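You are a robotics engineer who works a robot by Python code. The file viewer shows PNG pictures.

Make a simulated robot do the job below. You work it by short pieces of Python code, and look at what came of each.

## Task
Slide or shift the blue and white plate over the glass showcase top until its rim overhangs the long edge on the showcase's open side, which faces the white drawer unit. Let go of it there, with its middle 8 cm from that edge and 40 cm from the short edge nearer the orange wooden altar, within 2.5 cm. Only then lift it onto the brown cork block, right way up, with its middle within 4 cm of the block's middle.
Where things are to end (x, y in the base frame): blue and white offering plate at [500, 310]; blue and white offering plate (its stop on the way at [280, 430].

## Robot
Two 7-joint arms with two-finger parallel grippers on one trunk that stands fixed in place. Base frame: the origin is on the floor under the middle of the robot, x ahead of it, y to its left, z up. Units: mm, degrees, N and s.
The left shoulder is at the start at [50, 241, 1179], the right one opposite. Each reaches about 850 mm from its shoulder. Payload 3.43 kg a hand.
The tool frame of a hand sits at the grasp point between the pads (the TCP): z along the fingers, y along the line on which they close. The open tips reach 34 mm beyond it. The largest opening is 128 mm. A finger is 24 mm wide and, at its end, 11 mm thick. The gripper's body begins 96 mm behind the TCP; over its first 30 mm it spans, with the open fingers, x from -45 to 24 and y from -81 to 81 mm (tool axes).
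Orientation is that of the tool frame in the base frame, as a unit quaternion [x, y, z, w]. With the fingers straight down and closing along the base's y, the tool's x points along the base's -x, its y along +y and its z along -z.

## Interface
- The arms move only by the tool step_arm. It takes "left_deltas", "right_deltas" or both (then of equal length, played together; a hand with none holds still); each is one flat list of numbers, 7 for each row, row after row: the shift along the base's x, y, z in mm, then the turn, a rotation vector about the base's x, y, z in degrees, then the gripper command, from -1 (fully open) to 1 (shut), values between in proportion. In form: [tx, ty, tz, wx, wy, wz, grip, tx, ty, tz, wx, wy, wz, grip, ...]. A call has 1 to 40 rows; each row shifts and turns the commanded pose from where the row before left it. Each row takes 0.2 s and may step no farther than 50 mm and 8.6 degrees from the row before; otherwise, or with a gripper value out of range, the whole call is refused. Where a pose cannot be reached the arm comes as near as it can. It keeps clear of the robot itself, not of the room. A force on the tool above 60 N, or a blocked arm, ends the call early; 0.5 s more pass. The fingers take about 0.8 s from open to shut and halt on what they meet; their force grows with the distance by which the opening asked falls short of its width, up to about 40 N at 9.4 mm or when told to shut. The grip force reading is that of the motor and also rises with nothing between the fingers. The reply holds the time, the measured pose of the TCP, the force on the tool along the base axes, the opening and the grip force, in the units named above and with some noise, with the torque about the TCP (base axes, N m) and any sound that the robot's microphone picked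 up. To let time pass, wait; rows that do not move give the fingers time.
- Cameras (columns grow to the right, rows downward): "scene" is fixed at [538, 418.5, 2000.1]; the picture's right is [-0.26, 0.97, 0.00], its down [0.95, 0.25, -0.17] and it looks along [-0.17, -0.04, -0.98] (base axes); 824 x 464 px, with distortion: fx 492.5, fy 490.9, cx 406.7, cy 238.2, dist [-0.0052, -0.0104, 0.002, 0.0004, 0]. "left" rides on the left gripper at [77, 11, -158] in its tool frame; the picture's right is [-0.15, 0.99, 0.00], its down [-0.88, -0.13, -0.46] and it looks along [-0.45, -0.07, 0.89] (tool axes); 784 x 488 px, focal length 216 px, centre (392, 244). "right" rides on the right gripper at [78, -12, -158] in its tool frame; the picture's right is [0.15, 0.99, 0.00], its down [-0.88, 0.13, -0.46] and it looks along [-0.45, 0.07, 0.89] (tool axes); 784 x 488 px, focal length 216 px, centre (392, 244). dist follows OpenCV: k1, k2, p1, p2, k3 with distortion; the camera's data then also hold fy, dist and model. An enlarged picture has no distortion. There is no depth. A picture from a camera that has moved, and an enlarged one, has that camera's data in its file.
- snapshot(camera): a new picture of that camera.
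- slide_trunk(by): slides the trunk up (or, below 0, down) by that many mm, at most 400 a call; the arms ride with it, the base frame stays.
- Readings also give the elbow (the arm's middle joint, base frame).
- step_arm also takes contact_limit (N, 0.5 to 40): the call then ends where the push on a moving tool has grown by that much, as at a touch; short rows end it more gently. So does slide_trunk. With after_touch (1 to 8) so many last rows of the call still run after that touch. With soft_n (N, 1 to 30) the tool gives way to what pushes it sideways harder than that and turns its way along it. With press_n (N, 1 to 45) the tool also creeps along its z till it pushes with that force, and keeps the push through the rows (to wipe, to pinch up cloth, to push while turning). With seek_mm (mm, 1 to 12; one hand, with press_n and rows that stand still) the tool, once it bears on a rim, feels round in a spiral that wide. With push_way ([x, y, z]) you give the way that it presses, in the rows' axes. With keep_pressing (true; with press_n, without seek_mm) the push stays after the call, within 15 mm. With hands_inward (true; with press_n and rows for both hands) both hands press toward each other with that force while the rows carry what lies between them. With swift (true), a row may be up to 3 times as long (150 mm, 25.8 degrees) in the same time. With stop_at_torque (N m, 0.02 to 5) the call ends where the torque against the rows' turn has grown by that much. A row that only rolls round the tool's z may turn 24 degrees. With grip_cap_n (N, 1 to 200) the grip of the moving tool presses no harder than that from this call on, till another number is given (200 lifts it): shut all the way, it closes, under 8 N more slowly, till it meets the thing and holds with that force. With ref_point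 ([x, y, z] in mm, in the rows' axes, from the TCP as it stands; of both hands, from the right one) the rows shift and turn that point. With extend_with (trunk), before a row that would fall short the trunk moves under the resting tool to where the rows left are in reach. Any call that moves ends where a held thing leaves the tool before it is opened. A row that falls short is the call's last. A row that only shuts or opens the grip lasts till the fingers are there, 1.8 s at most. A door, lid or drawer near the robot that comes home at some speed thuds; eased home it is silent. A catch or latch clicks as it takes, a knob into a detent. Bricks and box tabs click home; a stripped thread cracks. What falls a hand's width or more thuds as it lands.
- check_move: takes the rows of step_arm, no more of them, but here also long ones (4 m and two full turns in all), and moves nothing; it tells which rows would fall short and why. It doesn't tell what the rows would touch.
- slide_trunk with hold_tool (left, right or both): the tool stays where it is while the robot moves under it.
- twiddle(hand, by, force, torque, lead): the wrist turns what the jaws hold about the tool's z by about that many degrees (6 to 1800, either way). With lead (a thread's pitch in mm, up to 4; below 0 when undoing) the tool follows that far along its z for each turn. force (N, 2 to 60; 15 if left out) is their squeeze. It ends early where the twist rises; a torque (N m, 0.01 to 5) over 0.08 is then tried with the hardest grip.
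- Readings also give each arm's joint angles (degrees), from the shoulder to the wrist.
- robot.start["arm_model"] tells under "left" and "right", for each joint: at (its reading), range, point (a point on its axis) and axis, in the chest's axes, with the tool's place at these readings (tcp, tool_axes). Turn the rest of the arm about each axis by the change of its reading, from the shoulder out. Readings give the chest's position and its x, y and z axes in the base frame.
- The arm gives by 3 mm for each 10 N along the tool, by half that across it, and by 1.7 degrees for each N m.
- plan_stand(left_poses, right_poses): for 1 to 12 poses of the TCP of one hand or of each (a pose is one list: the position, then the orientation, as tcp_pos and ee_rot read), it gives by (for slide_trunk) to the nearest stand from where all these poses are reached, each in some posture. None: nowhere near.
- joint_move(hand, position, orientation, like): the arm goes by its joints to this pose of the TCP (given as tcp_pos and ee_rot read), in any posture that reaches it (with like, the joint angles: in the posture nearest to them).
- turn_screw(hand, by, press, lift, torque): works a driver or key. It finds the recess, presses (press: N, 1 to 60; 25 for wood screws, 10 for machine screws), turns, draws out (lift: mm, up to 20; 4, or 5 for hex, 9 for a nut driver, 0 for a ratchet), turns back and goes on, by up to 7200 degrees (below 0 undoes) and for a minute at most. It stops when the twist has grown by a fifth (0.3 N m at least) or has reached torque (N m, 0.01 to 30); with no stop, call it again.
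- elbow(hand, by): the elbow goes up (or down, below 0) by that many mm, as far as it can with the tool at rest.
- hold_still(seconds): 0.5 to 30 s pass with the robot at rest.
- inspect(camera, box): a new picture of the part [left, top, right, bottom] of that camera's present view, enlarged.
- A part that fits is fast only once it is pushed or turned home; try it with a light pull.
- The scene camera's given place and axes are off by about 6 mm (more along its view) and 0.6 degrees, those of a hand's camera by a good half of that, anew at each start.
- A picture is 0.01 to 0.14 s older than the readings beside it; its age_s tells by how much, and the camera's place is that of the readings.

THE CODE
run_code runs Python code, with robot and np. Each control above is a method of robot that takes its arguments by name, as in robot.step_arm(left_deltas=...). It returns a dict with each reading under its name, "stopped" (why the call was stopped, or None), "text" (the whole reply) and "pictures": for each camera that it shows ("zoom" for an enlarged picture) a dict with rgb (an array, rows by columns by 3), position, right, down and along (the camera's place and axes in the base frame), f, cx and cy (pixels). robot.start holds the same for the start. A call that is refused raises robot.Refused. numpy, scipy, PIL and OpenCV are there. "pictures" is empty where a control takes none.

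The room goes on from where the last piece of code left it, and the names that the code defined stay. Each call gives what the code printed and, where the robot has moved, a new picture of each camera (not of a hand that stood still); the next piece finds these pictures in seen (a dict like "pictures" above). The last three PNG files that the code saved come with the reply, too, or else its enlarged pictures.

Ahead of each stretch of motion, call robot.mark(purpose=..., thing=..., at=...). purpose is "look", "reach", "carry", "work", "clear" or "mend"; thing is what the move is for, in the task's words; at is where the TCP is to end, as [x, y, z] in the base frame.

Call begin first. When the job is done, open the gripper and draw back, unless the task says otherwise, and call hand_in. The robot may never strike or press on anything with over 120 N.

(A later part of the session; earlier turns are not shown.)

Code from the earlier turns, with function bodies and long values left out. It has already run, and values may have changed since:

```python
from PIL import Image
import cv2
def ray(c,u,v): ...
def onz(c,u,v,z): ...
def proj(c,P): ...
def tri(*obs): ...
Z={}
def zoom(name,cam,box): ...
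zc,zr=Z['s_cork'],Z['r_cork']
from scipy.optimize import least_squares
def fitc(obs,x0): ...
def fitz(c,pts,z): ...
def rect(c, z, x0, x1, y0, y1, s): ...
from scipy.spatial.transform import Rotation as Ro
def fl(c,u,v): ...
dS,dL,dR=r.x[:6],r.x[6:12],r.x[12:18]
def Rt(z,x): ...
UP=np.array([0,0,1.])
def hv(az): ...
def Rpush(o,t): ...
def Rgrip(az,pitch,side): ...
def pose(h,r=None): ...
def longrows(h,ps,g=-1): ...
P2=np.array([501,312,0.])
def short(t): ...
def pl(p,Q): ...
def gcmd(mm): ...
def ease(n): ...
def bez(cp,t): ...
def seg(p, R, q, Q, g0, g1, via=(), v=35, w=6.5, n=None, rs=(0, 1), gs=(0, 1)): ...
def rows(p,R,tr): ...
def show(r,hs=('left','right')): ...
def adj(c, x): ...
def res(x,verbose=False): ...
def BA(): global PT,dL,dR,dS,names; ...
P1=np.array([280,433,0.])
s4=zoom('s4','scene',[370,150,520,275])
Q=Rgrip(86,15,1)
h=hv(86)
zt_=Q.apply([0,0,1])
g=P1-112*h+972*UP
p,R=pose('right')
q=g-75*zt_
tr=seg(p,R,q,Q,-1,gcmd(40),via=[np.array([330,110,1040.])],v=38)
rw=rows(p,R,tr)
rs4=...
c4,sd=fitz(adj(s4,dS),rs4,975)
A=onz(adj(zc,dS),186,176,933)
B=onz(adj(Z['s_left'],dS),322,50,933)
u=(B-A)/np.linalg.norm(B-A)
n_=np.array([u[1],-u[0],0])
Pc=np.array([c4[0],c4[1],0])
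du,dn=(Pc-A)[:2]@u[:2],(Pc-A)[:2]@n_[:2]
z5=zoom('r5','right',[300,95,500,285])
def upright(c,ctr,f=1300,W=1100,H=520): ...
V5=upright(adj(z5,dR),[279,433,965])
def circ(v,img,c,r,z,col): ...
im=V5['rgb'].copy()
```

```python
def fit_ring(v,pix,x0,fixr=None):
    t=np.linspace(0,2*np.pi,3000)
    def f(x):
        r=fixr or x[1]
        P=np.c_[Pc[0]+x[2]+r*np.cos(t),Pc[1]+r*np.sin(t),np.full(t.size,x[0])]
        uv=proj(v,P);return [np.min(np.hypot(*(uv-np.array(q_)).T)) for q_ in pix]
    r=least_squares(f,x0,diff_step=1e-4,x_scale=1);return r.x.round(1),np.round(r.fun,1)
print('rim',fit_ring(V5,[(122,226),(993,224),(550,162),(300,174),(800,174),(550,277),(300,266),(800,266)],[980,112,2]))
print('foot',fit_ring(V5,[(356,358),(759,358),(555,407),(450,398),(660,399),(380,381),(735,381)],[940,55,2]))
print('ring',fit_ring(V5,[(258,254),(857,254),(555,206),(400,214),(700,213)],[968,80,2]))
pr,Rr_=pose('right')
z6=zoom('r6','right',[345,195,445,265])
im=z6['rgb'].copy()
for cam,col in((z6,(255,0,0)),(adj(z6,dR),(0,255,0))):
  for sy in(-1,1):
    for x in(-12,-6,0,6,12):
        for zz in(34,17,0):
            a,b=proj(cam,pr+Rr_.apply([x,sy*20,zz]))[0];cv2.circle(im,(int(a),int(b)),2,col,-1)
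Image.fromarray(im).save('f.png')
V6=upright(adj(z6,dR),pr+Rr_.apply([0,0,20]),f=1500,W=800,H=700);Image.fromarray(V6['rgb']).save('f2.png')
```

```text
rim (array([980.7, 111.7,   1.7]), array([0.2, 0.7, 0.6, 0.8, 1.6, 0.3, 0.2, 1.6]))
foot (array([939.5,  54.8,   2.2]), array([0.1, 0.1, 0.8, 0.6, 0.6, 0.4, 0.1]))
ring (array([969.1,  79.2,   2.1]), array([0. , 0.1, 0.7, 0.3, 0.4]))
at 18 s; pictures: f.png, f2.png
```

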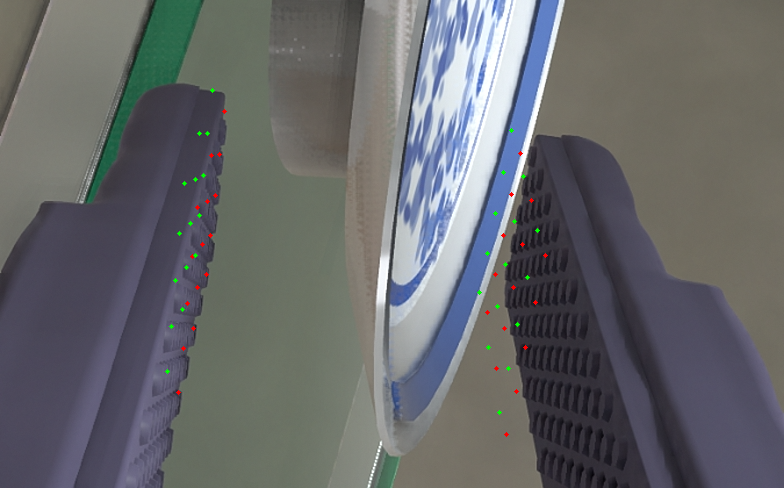

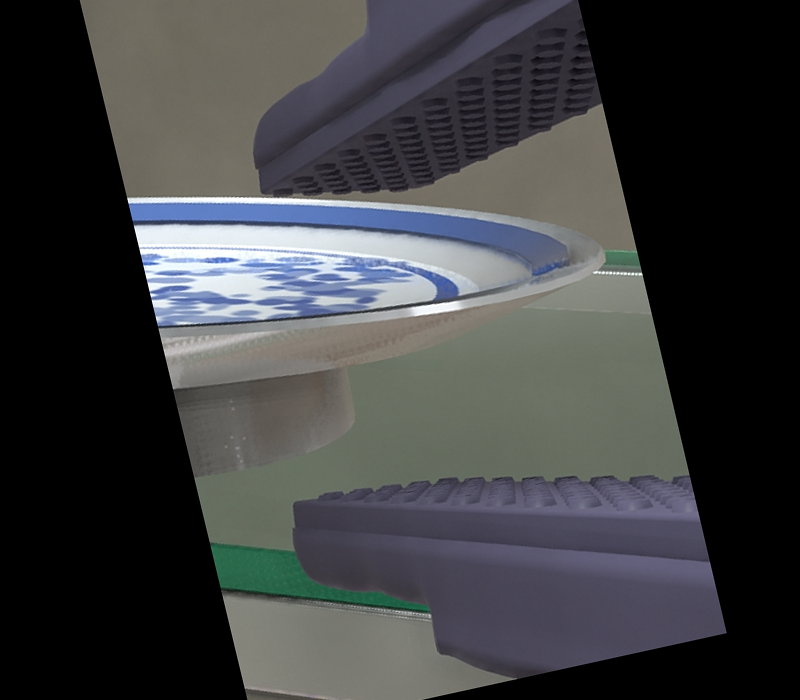

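```python
def intool(cam,u_,v_,x):
    p_,d_=ray(cam,u_,v_);p_=Rr_.inv().apply(p_-pr);d_=Rr_.inv().apply(d_)
    return (p_+d_*(x-p_[0])/d_[0]).round(1)
for cam in (z6,adj(z6,dR)):
  for nm,px in dict(lo_tip_in=(224,93),up_tip_in=(536,137),lo_tip_out=(150,90),lo_step_in=(88,205),lo_step_out=(45,203),lo_far=(2,275),up_step_in=(668,277),up_step_out=(720,290),lo_pad=(165,450),up_pad=(650,470)).items():
    print(nm,intool(cam,*px,8),intool(cam,*px,12))
Pc2=Pc+[2,0,0]
rr=np.arange(56,113,4.);env=np.full(rr.size,-1e9)
for px in [(555,328),(450,324),(360,313),(300,303),(250,290),(200,271),(660,324),(760,313),(850,293),(920,268),(160,256),(960,252)]:
    p_,d_=ray(V5,*px);s=np.linspace(150,520,2000);P=p_+s[:,None]*d_;r_=np.hypot(*(P[:,:2]-Pc2[:2]).T)
    i=r_.argmin();e=np.interp(rr,r_[:i][::-1],P[:i,2][::-1],left=-1e9);env=np.maximum(env,e)
    print(px,round(r_[i],1),round(P[i,2],1))
print(np.c_[rr,env.round(1)])
# glass edge height from the right camera, on the known edge line
for px in [(100,371),(400,412),(690,470),(100,402),(400,452)]:
    p_,d_=ray(V5,*px);s=((A-p_)@n_)/(d_@n_);print(px,(p_+s*d_).round(1))
```

```text
lo_tip_in [  8.  -21.4  53.9] [ 12.  -20.7  41.8]
up_tip_in [ 8.  24.9 54.1] [12. 23. 42.]
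lo_tip_out [  8.  -31.7  50.6] [ 12.  -30.5  38.6]
lo_step_in [  8.  -33.1   6. ] [ 12.  -31.7  -3.4]
lo_step_out [  8.  -37.9   4.8] [ 12.  -36.3  -4.5]
lo_far [  8.  -38.4 -15.5] [ 12.  -36.8 -23.6]
up_step_in [ 8.  36.7  8.2] [12.  34.1 -1.4]
up_step_out [ 8.  42.8  6.3] [12.  39.8 -3.1]
lo_pad [  8.  -17.7 -45.5] [ 12.  -17.2 -52. ]
up_pad [  8.   26.7 -38.3] [ 12.   24.7 -45.2]
lo_tip_in [  8.  -19.   45.6] [ 12.  -18.4  33.5]
up_tip_in [ 8.  25.2 44.8] [12.  23.2 32.7]
lo_tip_out [  8.  -29.   42.5] [ 12.  -27.7  30.6]
lo_step_in [  8.  -30.5  -0.1] [ 12.  -29.2  -9.5]
lo_step_out [  8.  -35.1  -1.1] [ 12.  -33.5 -10.4]
lo_far [  8.  -35.7 -20.5] [ 12.  -34.1 -28.7]
up_step_in [ 8.  36.3  0.8] [12.  33.6 -8.6]
up_step_out [ 8.  42.1 -1. ] [ 12.   39.  -10.3]
lo_pad [  8.  -16.  -49.6] [ 12.  -15.5 -56.1]
up_pad [  8.   26.6 -43.3] [ 12.   24.5 -50.1]
(555, 328) 0.5 945.9
(450, 324) 29.1 947.5
(360, 313) 53.2 951.8
(300, 303) 68.8 955.6
(250, 290) 81.4 960.1
(200, 271) 93.6 966.2
(660, 324) 28.2 947.5
(760, 313) 54.9 952.0
(850, 293) 77.9 959.2
(920, 268) 94.9 967.3
(160, 256) 103.0 970.9
(960, 252) 104.2 972.2
[[ 56.  958.5]
 [ 60.  959.4]
 [ 64.  960.3]
 [ 68.  961.2]
 [ 72.  962.2]
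 [ 76.  963.2]
 [ 80.  964.4]
 [ 84.  965.5]
 [ 88.  967. ]
 [ 92.  968.6]
 [ 96.  970. ]
 [100.  972.6]
 [104.  974.5]
 [108.  976.7]
 [112.  978.7]]
(100, 371) [161.8 443.4 940.1]
(400, 412) [228.1 377.7 942.2]
(690, 470) [277.4 328.8 940.1]
(100, 402) [161.3 443.8 931.7]
(400, 452) [227.9 377.8 932.9]
at 18 s; pictures: none, as the robot has not moved
```

```python
Pc=np.array([280,433.7,0]);AZ=86;PIT=17
Qg=Rgrip(AZ,PIT,1);h=hv(AZ);zg=Qg.apply([0,0,1]);yg=Qg.apply([0,1,0]);print(yg)
G=Pc-102.5*h+972*UP
p,R=pose('right');q=G+2.5*yg-47*zg
tr=seg(p,R,q,Qg,gcmd(40),gcmd(22),n=5)
rw=rows(p,R,tr);c=robot.check_move(right_deltas=rw)['text'];print(q,c)
if 'every row' in c:
    robot.mark(purpose='reach',thing='blue and white plate',at=[float(v) for v in G])
    last=robot.step_arm(right_deltas=rw);show(last,['right'])
    z7=zoom('r7','right',[320,120,480,280]);V7=upright(adj(z7,dR),Pc-70*h+962*UP,f=1400,W=1100,H=560);Image.fromarray(V7['rgb']).save('v7.png')
```

```text
[0.02039482 0.2916595  0.95630476]
[269.76565145 287.34199706 988.13223201] every row is in reach
t 20.0 stopped None
  right tcp_pos [270.6, 287.2, 986.1]
  right ee_rot [0.029, 0.802, 0.597, 0.018]
  right force [0.3, 0.0, -0.8]
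  right wrist_torque [-0.03, -0.01, 0.01]
  right opening 27.0
  right gripper_force 0.1
  right joint angles [61.8, 1.8, -92.3, 109.1, 21.5, -30.4, 133.0]
  right elbow [321.8, -234.4, 1034.8]
chest position [0.6, 0.3, 1179.3]
at 20 s; pictures: scene, right, v7.png
```

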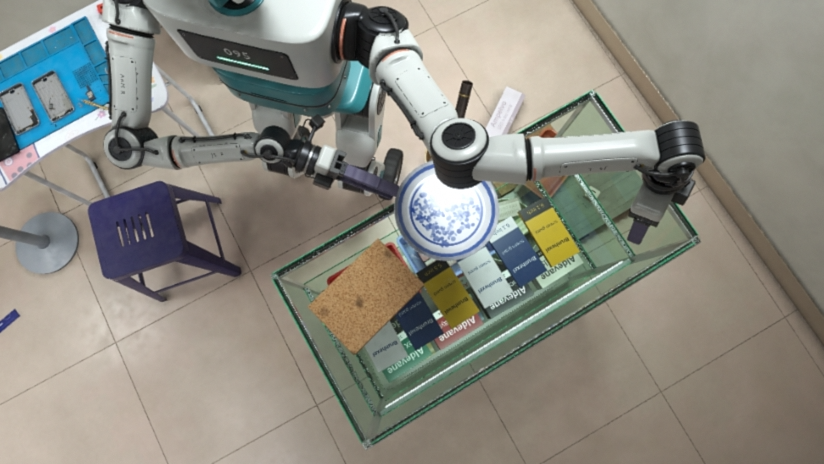

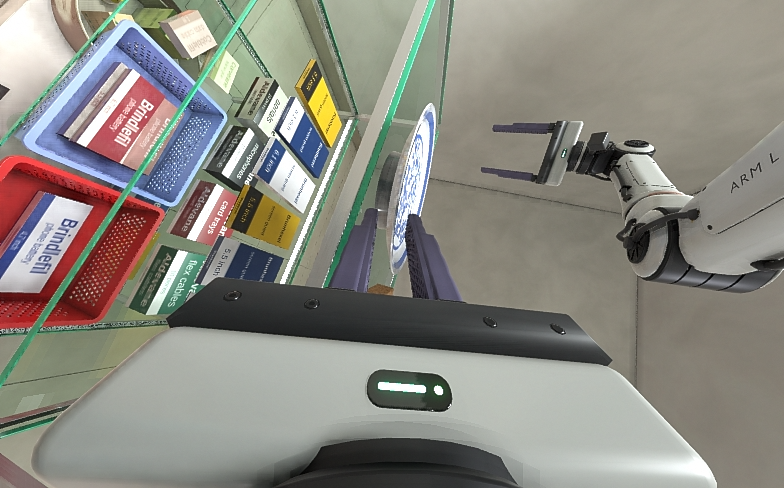

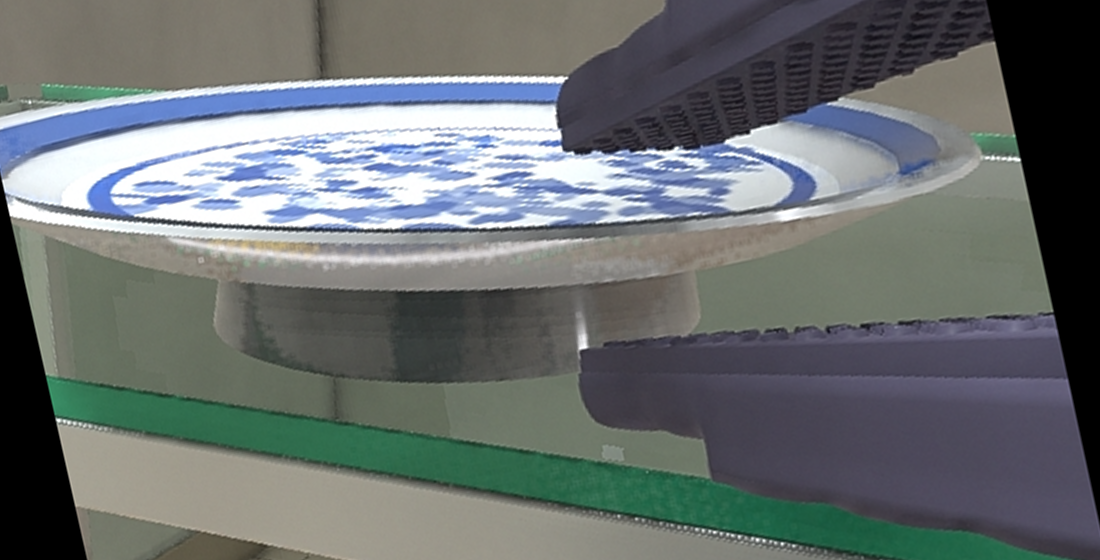

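```python
rs_=robot.snapshot(camera='right');print({k:v for k,v in rs_.items() if k.startswith('right') and k!='pictures'})
p,R=pose('right');q=G+2.0*yg
tr=seg(p,R,q,Qg,gcmd(22),gcmd(22),n=7)
rw=rows(p,R,tr);c=robot.check_move(right_deltas=rw)['text'];print(q,c)
if 'every row' in c:
    last=robot.step_arm(right_deltas=rw,contact_limit=4);show(last,['right'])
    z8=zoom('r8','right',[320,120,480,280]);V8=upright(adj(z8,dR),Pc-70*h+962*UP,f=1200,W=1100,H=560);Image.fromarray(V8['rgb']).save('v8.png')
```

```text
{}
[272.89075108 332.03300385 973.91260951] every row is in reach
t 22.5 stopped None
  right tcp_pos [272.4, 330.1, 976.9]
  right ee_rot [0.026, 0.804, 0.593, 0.023]
  right force [-0.4, -0.8, 0.4]
  right wrist_torque [-0.03, 0.01, 0.01]
  right opening 22.0
  right gripper_force 0.1
  right joint angles [61.4, -6.2, -93.2, 99.3, 21.3, -28.9, 132.4]
  right elbow [316.1, -188.8, 1032.2]
chest position [-0.1, 0.3, 1177.7]
at 22 s; pictures: scene, right, v8.png
```

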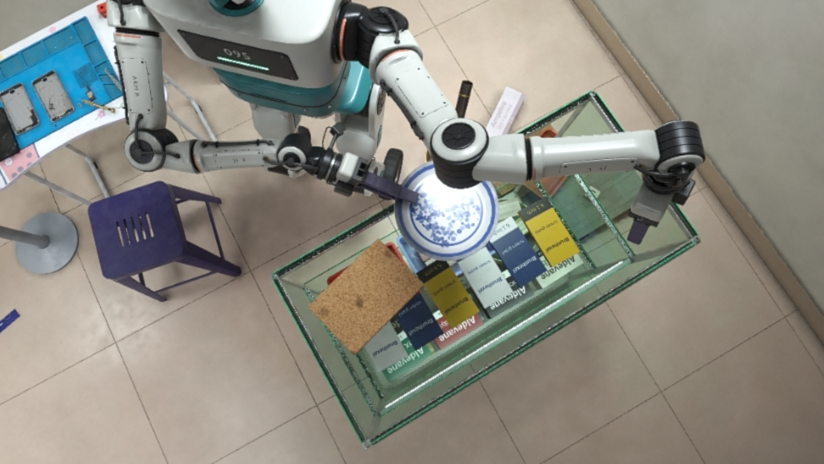

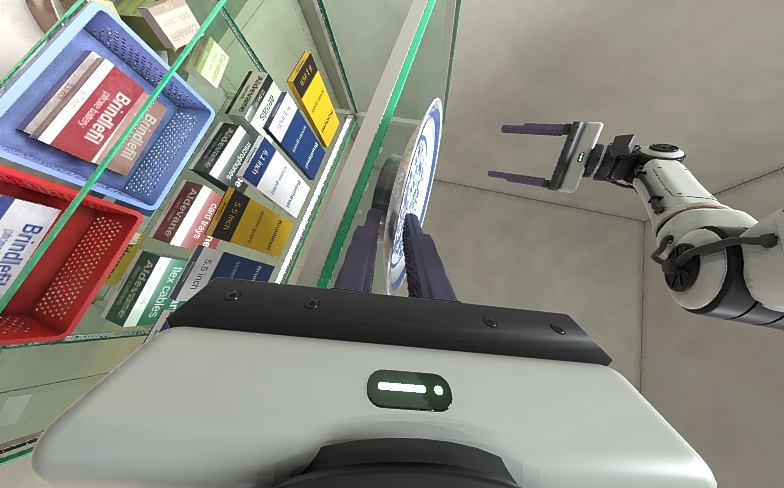

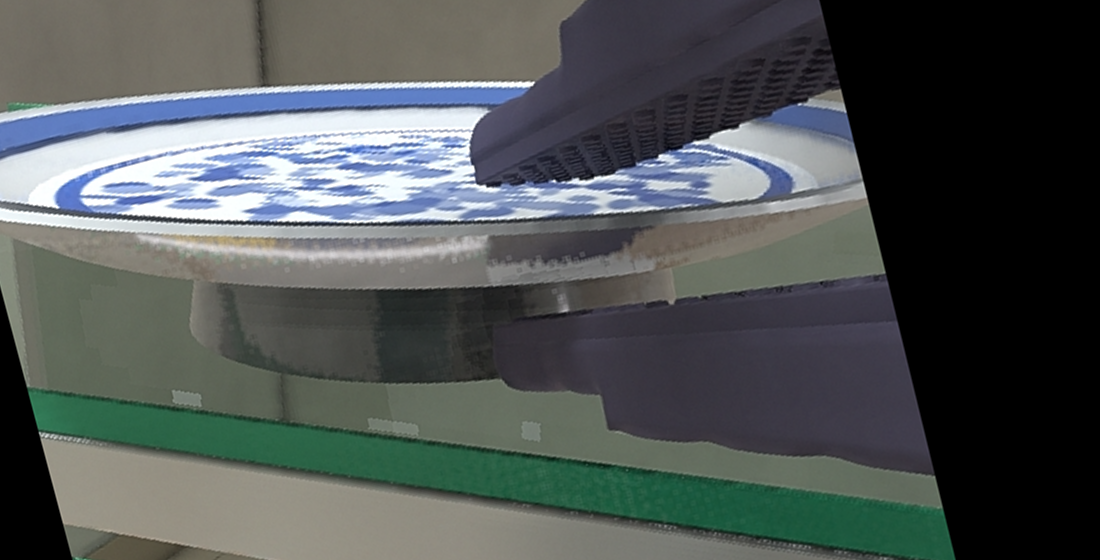

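```python
rw=[0.3,1.0,-2.2,0,0,0,gcmd(15), 0.2,0.5,-1.8,0,0,0,gcmd(9), 0,0,0,0,0,0,1, 0,0,0,0,0,0,1, 0,0,0,0,0,0,1]
last=robot.step_arm(right_deltas=rw);print(last['text'])
z9=zoom('r9','right',[320,90,480,290]);V9=upright(adj(z9,dR),Pc-40*h+962*UP,f=1000,W=1100,H=500);Image.fromarray(V9['rgb']).save('v9.png')
```

```text
time_s: 24.7
left_tcp_pos: [229.2, 788.9, 1121.2]
left_ee_rot: [-0.601, 0.784, 0.094, 0.126]
left_force: [0.4, 0.5, -0.1]
left_mean force: [-0.14, -0.24, 0.17]
left_wrist_torque: [-0.01, -0.01, -0.01]
left_opening: 90.1
left_gripper_force: 0.1
left_joint angles: [115.2, 33.8, 73.2, 67.3, 80.9, 84.2, 149.4]
left_elbow: [273.3, 430.9, 1288.0]
right_tcp_pos: [273.2, 333.1, 970.8]
right_ee_rot: [0.028, 0.808, 0.588, 0.021]
right_force: [-0.3, 0.1, 0.9]
right_mean force: [0.15, 0.12, 0.08]
right_wrist_torque: [-0.38, 0.07, 0.04]
right_opening: 8.7
right_gripper_force: 33.6
right_joint angles: [61.6, -6.7, -93.5, 98.6, 22.1, -29.2, 132.2]
right_elbow: [316.4, -181.4, 1031.0]
right joints allow a turn about the tool's z of: [90.0, -130.0]
trunk travel left (down, up): [-350.0, 51.0]
chest position: [0.0, 0.6, 1177.7]
chest axes: [[1.0, 0.0, -0.0002], [0.0, 1.0, -0.0002], [0.0002, 0.0002, 1.0]]
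at 25 s; pictures: scene, right, v9.png
```

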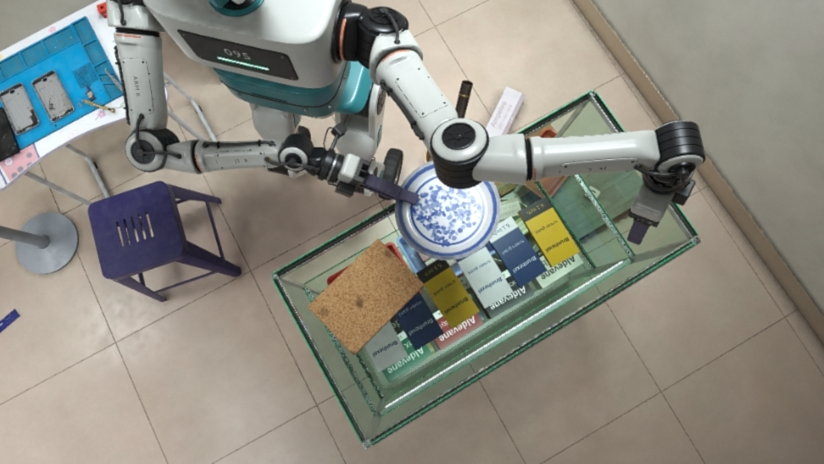

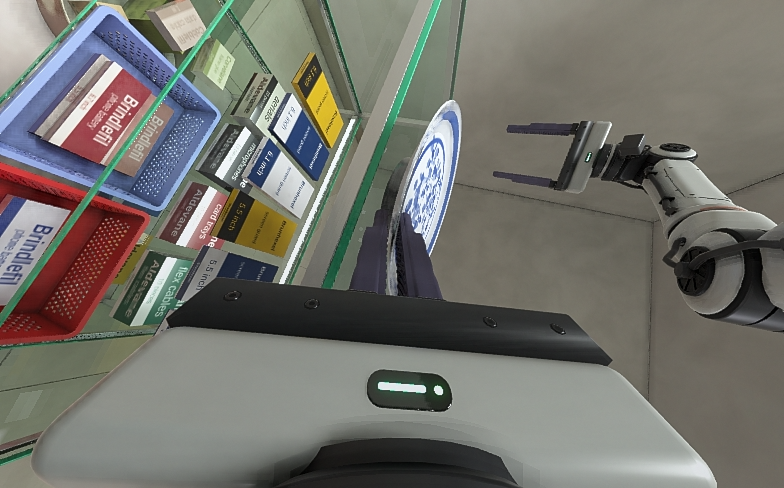

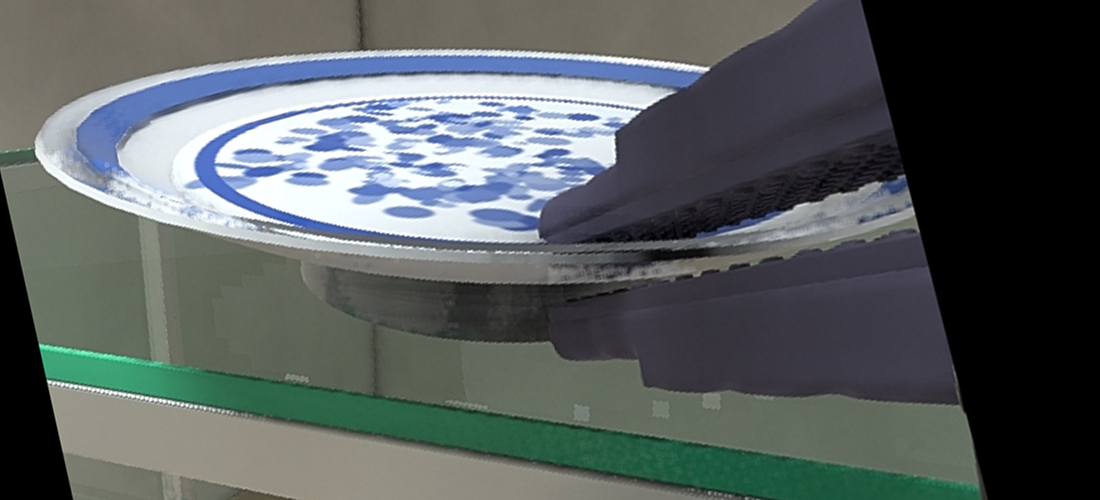

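```python
def fit_plate(views,x0):
    # views: list of (cam, [(radius, height over foot, pixels)]); x: centre of the foot, tilt about x and y
    t=np.linspace(0,2*np.pi,1500)
    def f(x):
        Rm=Ro.from_rotvec(np.radians([x[3],x[4],0]));o_=[]
        for v,rings in views:
            for r_,z_,pix in rings:
                P=x[:3]+Rm.apply(np.c_[r_*np.cos(t),r_*np.sin(t),np.full(t.size,z_)])
                uv=proj(v,P);a=uv[:-1];d=uv[1:]-a
                for q_ in pix:
                    s=np.clip(((np.array(q_)-a)*d).sum(1)/(d*d).sum(1),0,1)
                    o_.append(np.min(np.hypot(*(a+s[:,None]*d-q_).T)))
        return o_
    r=least_squares(f,np.array(x0,float),loss='soft_l1');return r.x.round(1),np.round(r.fun,1)
print(fit_plate([(V9,[(111.8,41,[(35,148),(150,78),(420,49),(700,66),(200,218),(500,249)]),(79.2,29.5,[(205,165),(440,99),(300,115),(300,217)]),(54.8,0,[(500,342),(400,331),(320,299)])])],[282,434,945,6,0]))
robot.mark(purpose='carry',thing='blue and white plate',at=[float(v) for v in P2-100*hv(70)+1000*UP])
rw=[]
for dz in (2,4,5,4,2):rw+=[0,0,dz,0,0,0,1]
rw+=[0,0,0,0,0,0,1]*2
last=robot.step_arm(right_deltas=rw);show(last,['right']);print(last.get('right_mean force'))
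z10=zoom('r10','right',[320,80,480,290]);V10=upright(adj(z10,dR),Pc-20*h+977*UP,f=900,W=1100,H=500);Image.fromarray(V10['rgb']).save('v10.png')
```

```text
(array([ 2.834e+02,  4.321e+02,  9.510e+02,  6.700e+00, -9.000e-01]), array([0.5, 0.5, 2.7, 1.1, 0. , 0.1, 7.2, 1.2, 0.2, 9.6, 1. , 1.1, 3.5]))
t 26.1 stopped None
  right tcp_pos [272.1, 333.5, 989.8]
  right ee_rot [0.026, 0.807, 0.59, 0.022]
  right force [0.2, -0.5, -2.9]
  right wrist_torque [-0.41, 0.02, 0.02]
  right opening 8.7
  right gripper_force 33.6
  right joint angles [63.0, -6.9, -92.1, 100.0, 23.6, -30.7, 132.0]
  right elbow [321.0, -184.4, 1042.8]
chest position [0.0, 0.6, 1177.7]
[0.01, -0.07, -3.03]
at 26 s; pictures: scene, right, v10.png
```

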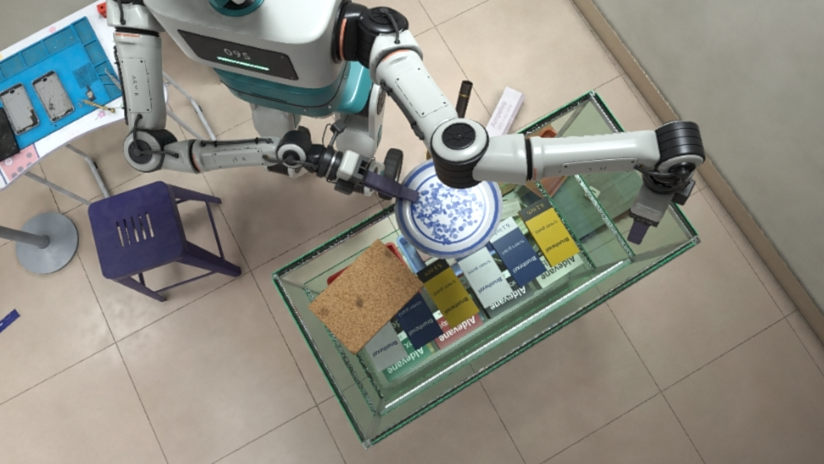

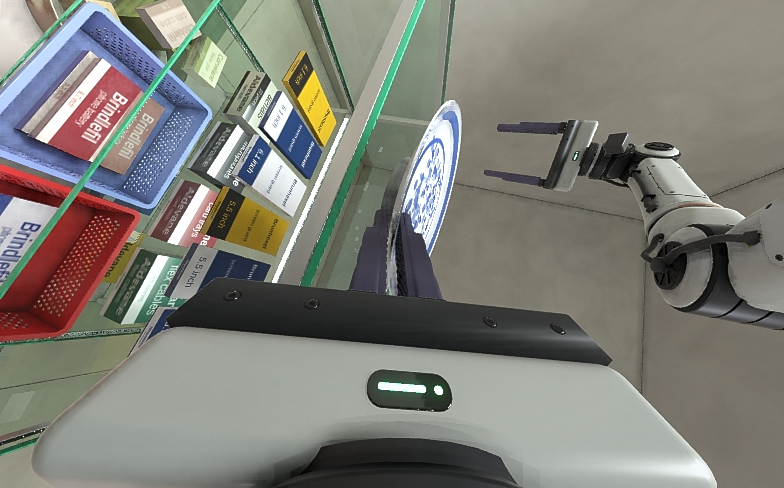

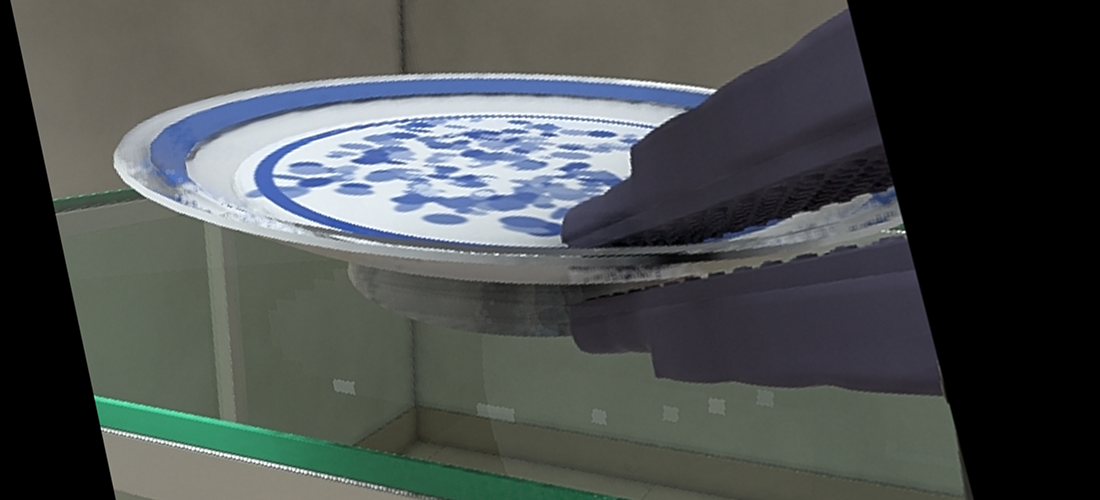

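```python
s10=zoom('s10','scene',[370,150,520,275])
x10,e=fit_plate([(V10,[(111.8,41,[(114,160),(190,101),(300,82),(480,73),(710,90),(200,212),(330,237),(560,250)]),(79.2,29.5,[(264,178),(500,117),(370,128),(340,222),(620,121)]),(54.8,0,[(540,336),(440,328),(375,303)])])],[282,434,968,6,0]);print(x10,e)
def overlay(v,x,img=None):
    img=v['rgb'].copy() if img is None else img;t=np.linspace(0,2*np.pi,120);Rm=Ro.from_rotvec(np.radians([x[3],x[4],0]))
    for r_,z_,col in((111.8,41,(255,0,0)),(79.2,29.5,(0,255,0)),(54.8,0,(255,255,0))):
        for a,b in proj(v,x[:3]+Rm.apply(np.c_[r_*np.cos(t),r_*np.sin(t),np.full(t.size,z_)])):cv2.circle(img,(int(round(a)),int(round(b))),1,col,-1)
    return img
Image.fromarray(overlay(V10,x10)).save('o1.png');Image.fromarray(overlay(adj(s10,dS),x10-[2,0,2.5,0,0])).save('o2.png')
```

```text
[282.7 431.2 969.6   7.3  -1.1] [0.1 1.4 0.9 0.4 3.8 3.2 1.  4.2 7.2 0.2 1.6 7.2 0.9 1.7 2.7 3. ]
at 26 s; pictures: o1.png, o2.png
```

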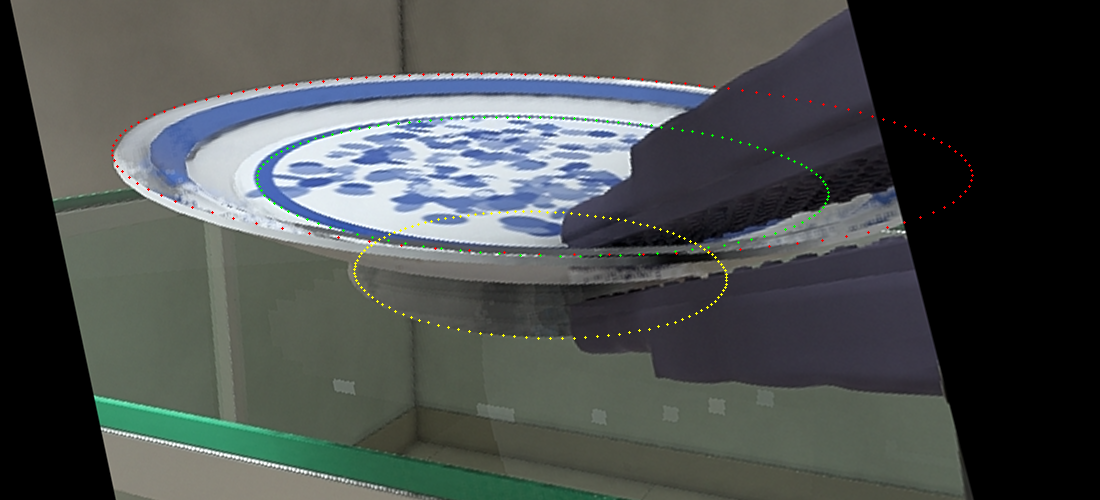

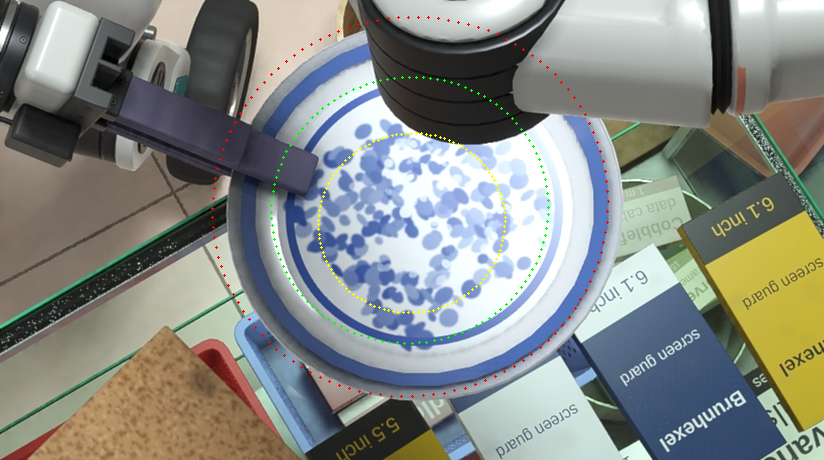

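```python
sv=adj(s10,dS)
x10,e=fit_plate([(V10,[(111.8,41,[(114,160),(190,101),(300,82),(480,73),(710,90),(200,210),(330,237),(560,250)]),(79.2,29.5,[(264,178),(500,118),(340,222)]),(54.8,0,[(540,336),(440,328),(375,303)])]),
 (sv,[(112,41,[(227,205),(240,135),(290,70),(365,37),(240,280),(290,352),(360,392),(430,400),(510,380),(580,322),(615,255),(622,195),(600,122)])])],[282,436,968,7,0]);print(x10,e)
p,R=pose('right')
foot=x10[:3]-[0,0,2.5];Rpl=Ro.from_rotvec(np.radians([x10[3],x10[4],0]))
foot_t=R.inv().apply(foot-p);print('foot in tool',foot_t)
Qlev=Rpl.inv()*R
Qp=Ro.from_rotvec(np.radians([0,0,-16]))*Qlev;print(Qp.apply([0,0,1]),Qp.apply([1,0,0]))
K=np.array([onz(adj(zc,dS),*p_,966.5) for p_ in [(474,78),(598,204),(412,392),(285,262)]]);print('block',K.mean(0))
P2=np.array([500.5,314,0]);ZC=967.5
Tplace=P2+ZC*UP-Qp.apply(foot_t);print(Tplace)
q=Tplace+22*UP
tr=seg(p,R,q,Qp,1,1,via=[p+[0,0,75],q+[-50,25,45]],v=26,w=3)
for a,b,_ in tr:
    f_=a+b.apply(foot_t);print(f_.round(),end=' ')
rw=rows(p,R,tr);c=robot.check_move(right_deltas=rw)['text'];print(len(tr),c)
```

```text
[ 2.814e+02  4.389e+02  9.687e+02  7.600e+00 -8.000e-01] [ 2.3  0.1  0.4  1.3  0.   0.6  0.4  4.  13.6  0.7  8.3  1.9  3.8  0.9
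  2.5  1.9  0.9  7.6  3.2  2.1  0.6  1.   0.2  1.3  0.   1.   0.4]
foot in tool [ -2.00900472   9.57529677 107.96706716]
[ 0.30734209  0.85034936 -0.42713792] [-9.40437416e-01  3.39966836e-01  1.27785732e-04]
block [500.68846851 316.39080368 966.5       ]
[ 464.03633737  219.02728116 1004.95923096]
[283. 438. 975.] [288. 436. 986.] [299. 430. 999.] [ 315.  420. 1010.] [ 335.  409. 1017.] [ 357.  396. 1022.] [ 380.  383. 1024.] [ 403.  369. 1023.] [ 426.  356. 1020.] [ 447.  344. 1015.] [ 466.  333. 1009.] [ 481.  324. 1002.] [493. 318. 995.] [500. 314. 990.] 14 every row is in reach
at 26 s; pictures: scene
```

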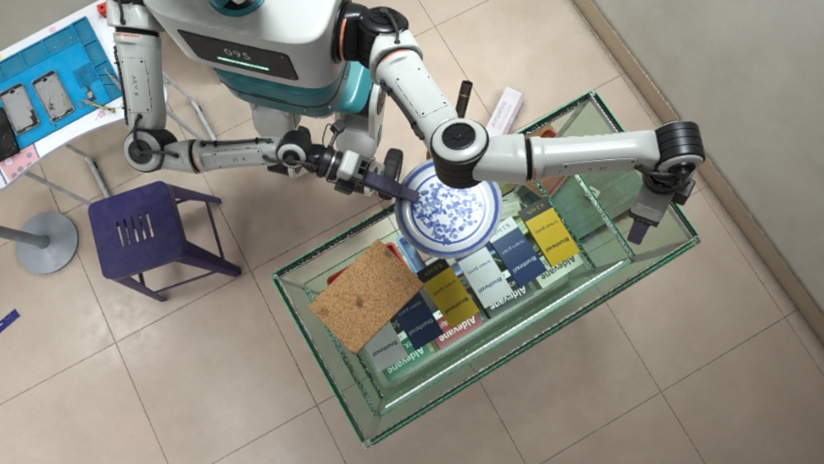

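```python
robot.mark(purpose='carry',thing='blue and white plate',at=[float(v) for v in Tplace])
last=robot.step_arm(right_deltas=rw);show(last,['right'])
s11=zoom('s11','scene',[280,215,450,365])
z11=zoom('r11','right',[290,80,490,300]);V11=upright(adj(z11,dR),P2+995*UP,f=900,W=1100,H=560)
p,R=pose('right');Rn=(R*Qlev.inv());up_=Rn.apply(UP);x11=np.r_[p+R.apply(foot_t),np.degrees([-up_[1],up_[0]])];print(x11)
Image.fromarray(V11['rgb']).save('v11.png');Image.fromarray(overlay(adj(s11,dS),x11)).save('o11.png')
```

```text
t 29.4 stopped None
  right tcp_pos [465.9, 218.6, 1025.1]
  right ee_rot [0.148, 0.829, 0.531, 0.094]
  right force [-0.3, 0.1, -4.2]
  right wrist_torque [-0.32, 0.11, -0.01]
  right opening 8.6
  right gripper_force 33.1
  right joint angles [80.9, 11.1, -89.9, 97.9, 48.1, -29.5, 126.6]
  right elbow [353.1, -279.0, 1130.2]
chest position [0.3, 0.3, 1179.4]
[ 5.02977982e+02  3.13717445e+02  9.88623913e+02  5.43756011e-01
 -1.26991023e-01]
at 29 s; pictures: scene, right, v11.png, o11.png
```

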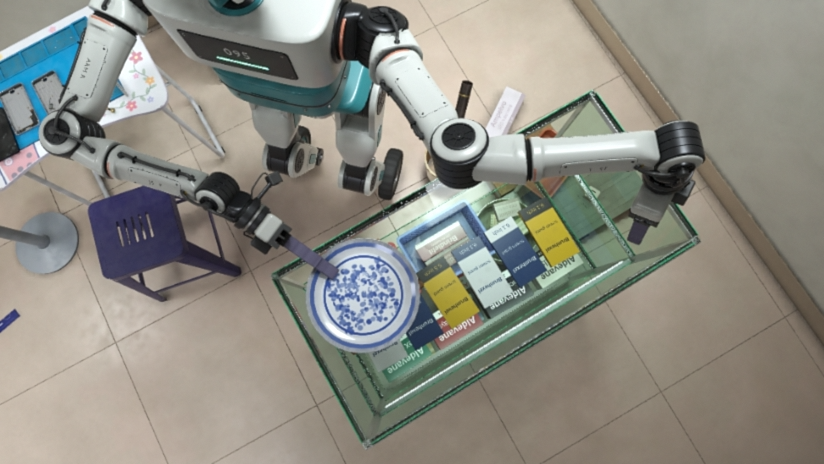

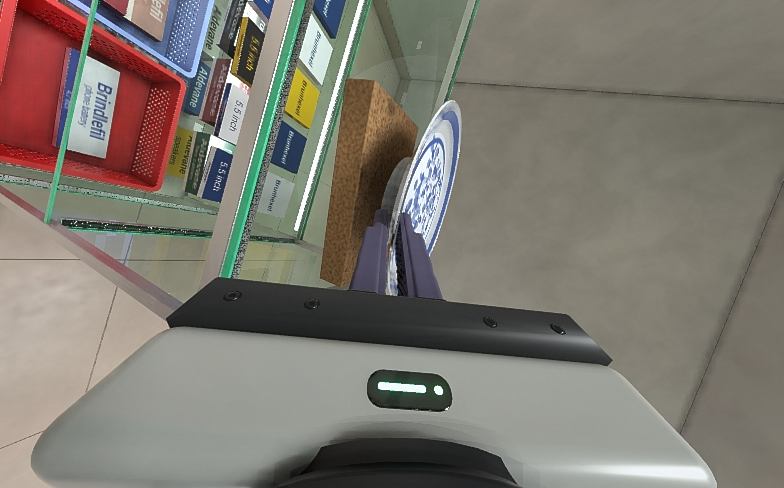

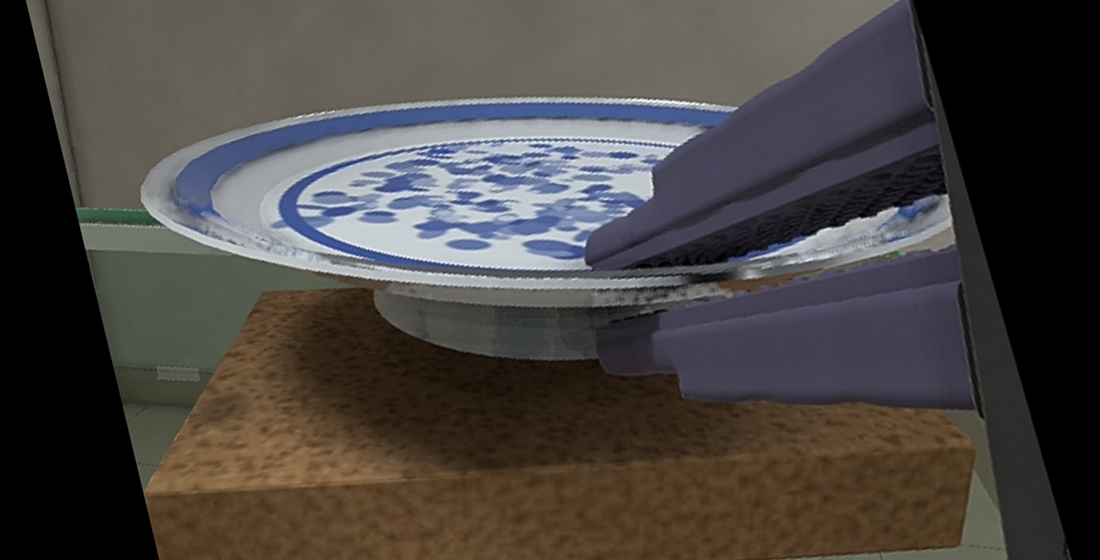

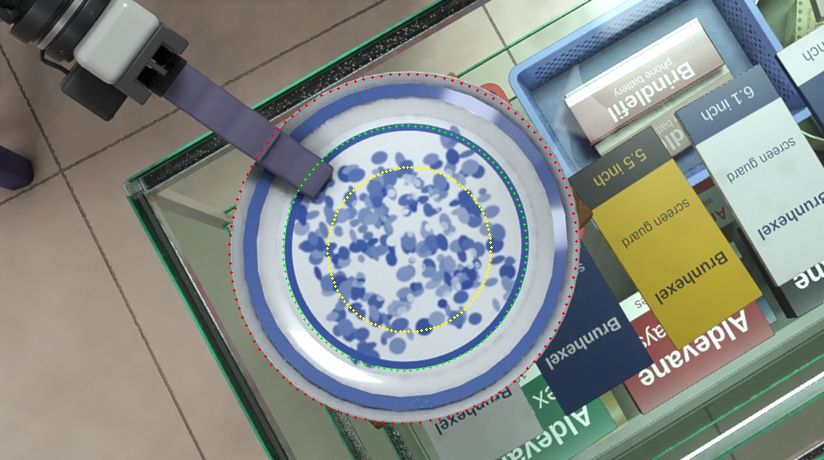

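```python
rw=[]
for dx,dz in ((-1,-4),(-1,-5),(0,-5),(0,-3),(0,-2),(0,-2),(0,-1.5),(0,-1.5),(0,-1.5),(0,-1.5),(0,-1.5)):rw+=[dx,0.2 if dx else 0,dz,0,0,0,1]
last=robot.step_arm(right_deltas=rw,contact_limit=3.5);print(last['text'])
z12=zoom('r12','right',[290,80,490,300]);V12=upright(adj(z12,dR),P2+980*UP,f=900,W=1100,H=560);Image.fromarray(V12['rgb']).save('v12.png')
```

```text
time_s: 31.6
left_tcp_pos: [229.1, 788.8, 1121.2]
left_ee_rot: [-0.601, 0.784, 0.096, 0.126]
left_force: [-0.3, 0.3, 0.8]
left_wrist_torque: [0.02, 0.03, 0.02]
left_opening: 90.1
left_gripper_force: 0.1
left_joint angles: [115.0, 33.8, 73.5, 67.5, 81.0, 84.0, 149.3]
left_elbow: [271.5, 429.0, 1289.9]
right_tcp_pos: [462.4, 219.4, 1005.7]
right_ee_rot: [0.148, 0.829, 0.531, 0.094]
right_force: [0.2, -0.1, -2.5]
right_wrist_torque: [-0.3, 0.1, 0.01]
right_opening: 8.6
right_gripper_force: 33.3
right_joint angles: [77.3, 10.9, -89.9, 97.4, 44.5, -29.0, 126.6]
right_elbow: [352.7, -282.2, 1112.1]
right joints allow a turn about the tool's z of: [100.0, -250.0]
trunk travel left (down, up): [-352.0, 50.0]
chest position: [0.1, 0.2, 1179.4]
chest axes: [[1.0, 0.0, -0.0002], [0.0, 1.0, -0.0001], [0.0002, 0.0001, 1.0]]
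stopped in row 9 (right hand): the force on the tool changed by as much as was asked; the commanded pose now lies on the row's line, as far along as the tool got
at 32 s; pictures: scene, right, v12.png
```

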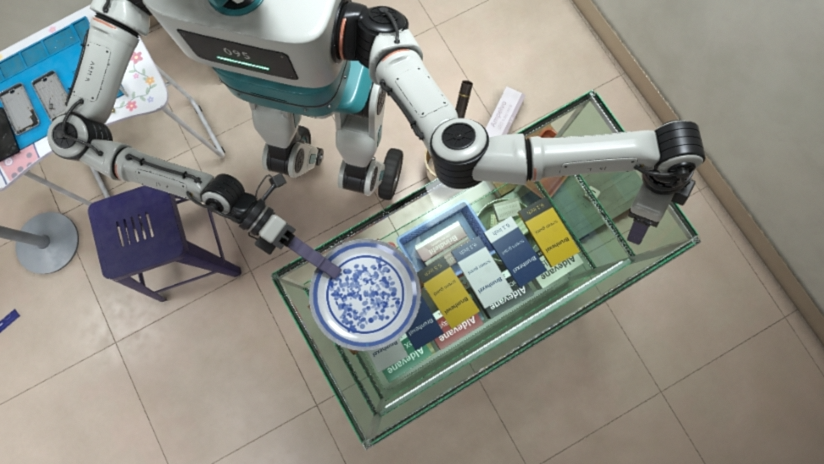

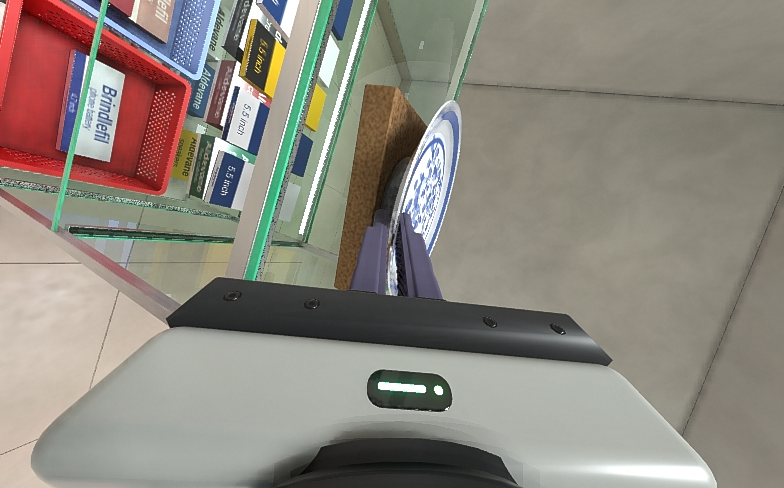

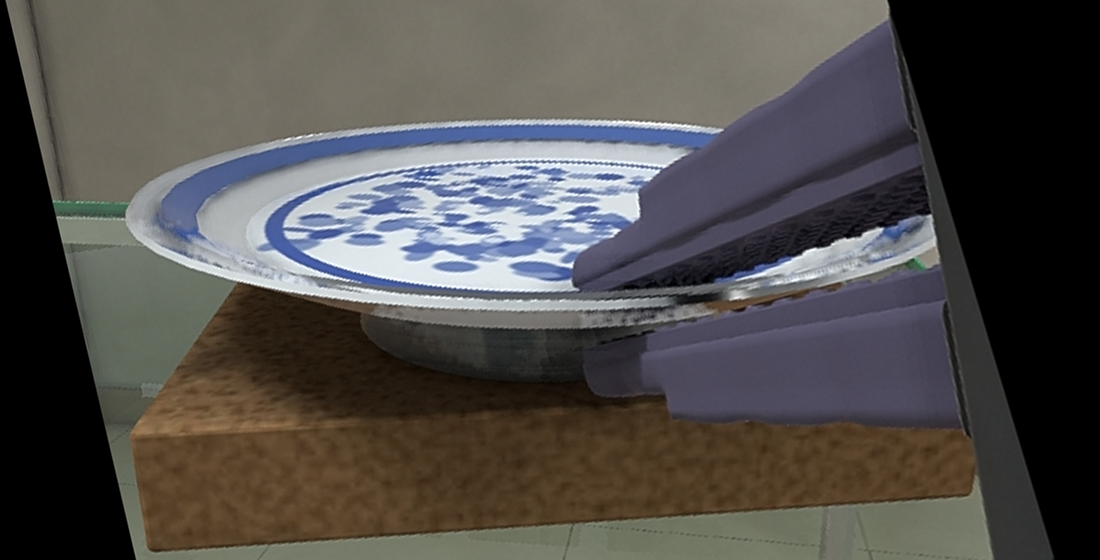

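```python
last=robot.step_arm(right_deltas=[0,0,-1.0,0,0,0,1]);show(last,['right'])
p,R=pose('right');zt_=R.apply([0,0,1]);qend=p-125*zt_+15*UP
robot.mark(purpose='clear',thing='blue and white plate',at=[float(v) for v in qend])
last=robot.step_arm(right_deltas=[0,0,0,0,0,0,gcmd(19)]*3);show(last,['right']);print(last.get('right_mean force'))
z13=zoom('r13','right',[290,80,490,300]);V13=upright(adj(z13,dR),P2+980*UP,f=900,W=1100,H=560);Image.fromarray(V13['rgb']).save('v13.png')
```

```text
t 32.1 stopped None
  right tcp_pos [462.7, 219.1, 1005.5]
  right ee_rot [0.146, 0.828, 0.533, 0.094]
  right force [-0.6, 0.0, 0.6]
  right wrist_torque [-0.14, 0.07, 0.06]
  right opening 8.6
  right gripper_force 33.5
  right joint angles [77.2, 11.0, -90.0, 97.3, 44.7, -28.4, 126.2]
  right elbow [349.8, -279.8, 1113.0]
chest position [-0.1, 0.2, 1179.5]
t 34.7 stopped None
  right tcp_pos [462.5, 218.0, 1005.1]
  right ee_rot [0.146, 0.829, 0.532, 0.094]
  right force [1.2, -0.3, -0.3]
  right wrist_torque [-0.02, -0.01, -0.02]
  right opening 18.4
  right gripper_force 0.0
  right joint angles [77.0, 11.1, -90.0, 97.3, 44.7, -28.5, 126.1]
  right elbow [351.1, -280.0, 1109.5]
chest position [-0.0, 0.1, 1179.4]
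[-0.01, 0.12, -0.05]
at 35 s; pictures: scene, right, v13.png
```

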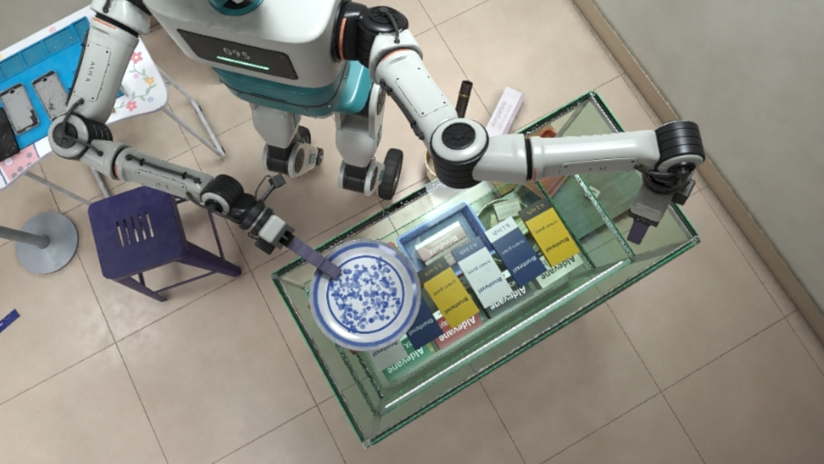

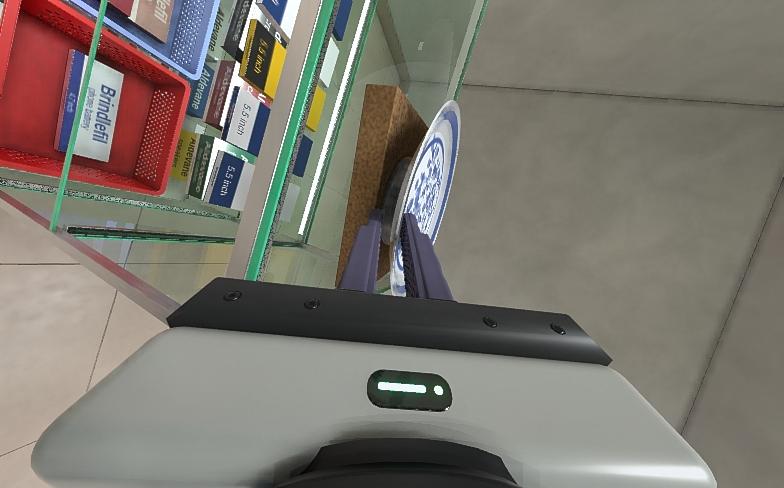

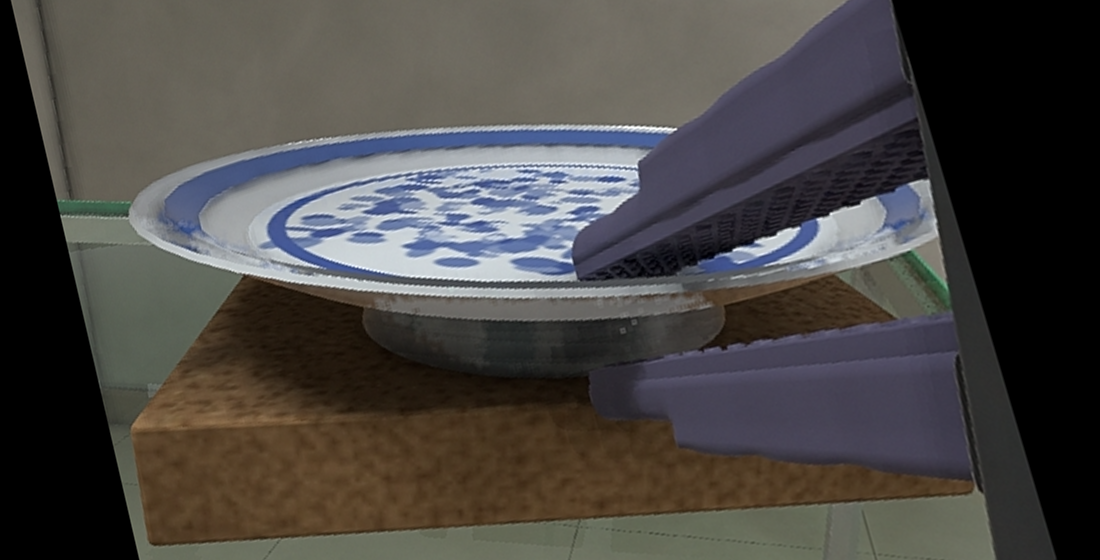

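```python
p,R=pose('right');zt_=R.apply([0,0,1]);yt_=R.apply([0,1,0])
back=[3,10,21,35,52,72,93,112,125,130];side=[1,1.5,1.5,1.5,2,4,8,12,14,15];op=[19,19,19,19,19,30,60,95,128,128]
tr=[(p-b*zt_+s_*yt_,R,gcmd(w_)) for b,s_,w_ in zip(back,side,op)]
rw=rows(p,R,tr)+[0,0,0,0,0,0,-1];c=robot.check_move(right_deltas=rw)['text'];print(c,tr[-1][0])
if 'every row' in c:
    robot.mark(purpose='clear',thing='blue and white plate',at=[float(v) for v in tr[-1][0]])
    last=robot.step_arm(right_deltas=rw);show(last,['right'])
    s14=zoom('s14','scene',[280,215,450,365])
    z14=zoom('r14','right',[280,80,480,290]);V14=upright(adj(z14,dR),P2+975*UP,f=1200,W=1100,H=620);Image.fromarray(V14['rgb']).save('v14.png')
    im=s14['rgb'].copy();cs=adj(s14,dS)
    im=overlay(cs,np.array([*K.mean(0)[:2],967,0,0]),im)
    for a,b in proj(cs,K):cv2.circle(im,(int(a),int(b)),4,(255,0,255),1)
    Image.fromarray(im).save('o14.png')
```

```text
every row is in reach [ 424.19127474  112.8208747  1072.8849037 ]
t 37.2 stopped None
  right tcp_pos [425.2, 114.3, 1072.8]
  right ee_rot [0.147, 0.83, 0.529, 0.095]
  right force [0.0, 0.5, -0.4]
  right wrist_torque [0.02, 0.01, -0.03]
  right opening 128.0
  right gripper_force 0.1
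  right joint angles [85.4, 31.4, -86.4, 120.4, 55.1, -33.4, 125.8]
  right elbow [325.8, -386.1, 1158.3]
chest position [0.9, 0.3, 1178.8]
at 37 s; pictures: scene, right, v14.png, o14.png
```

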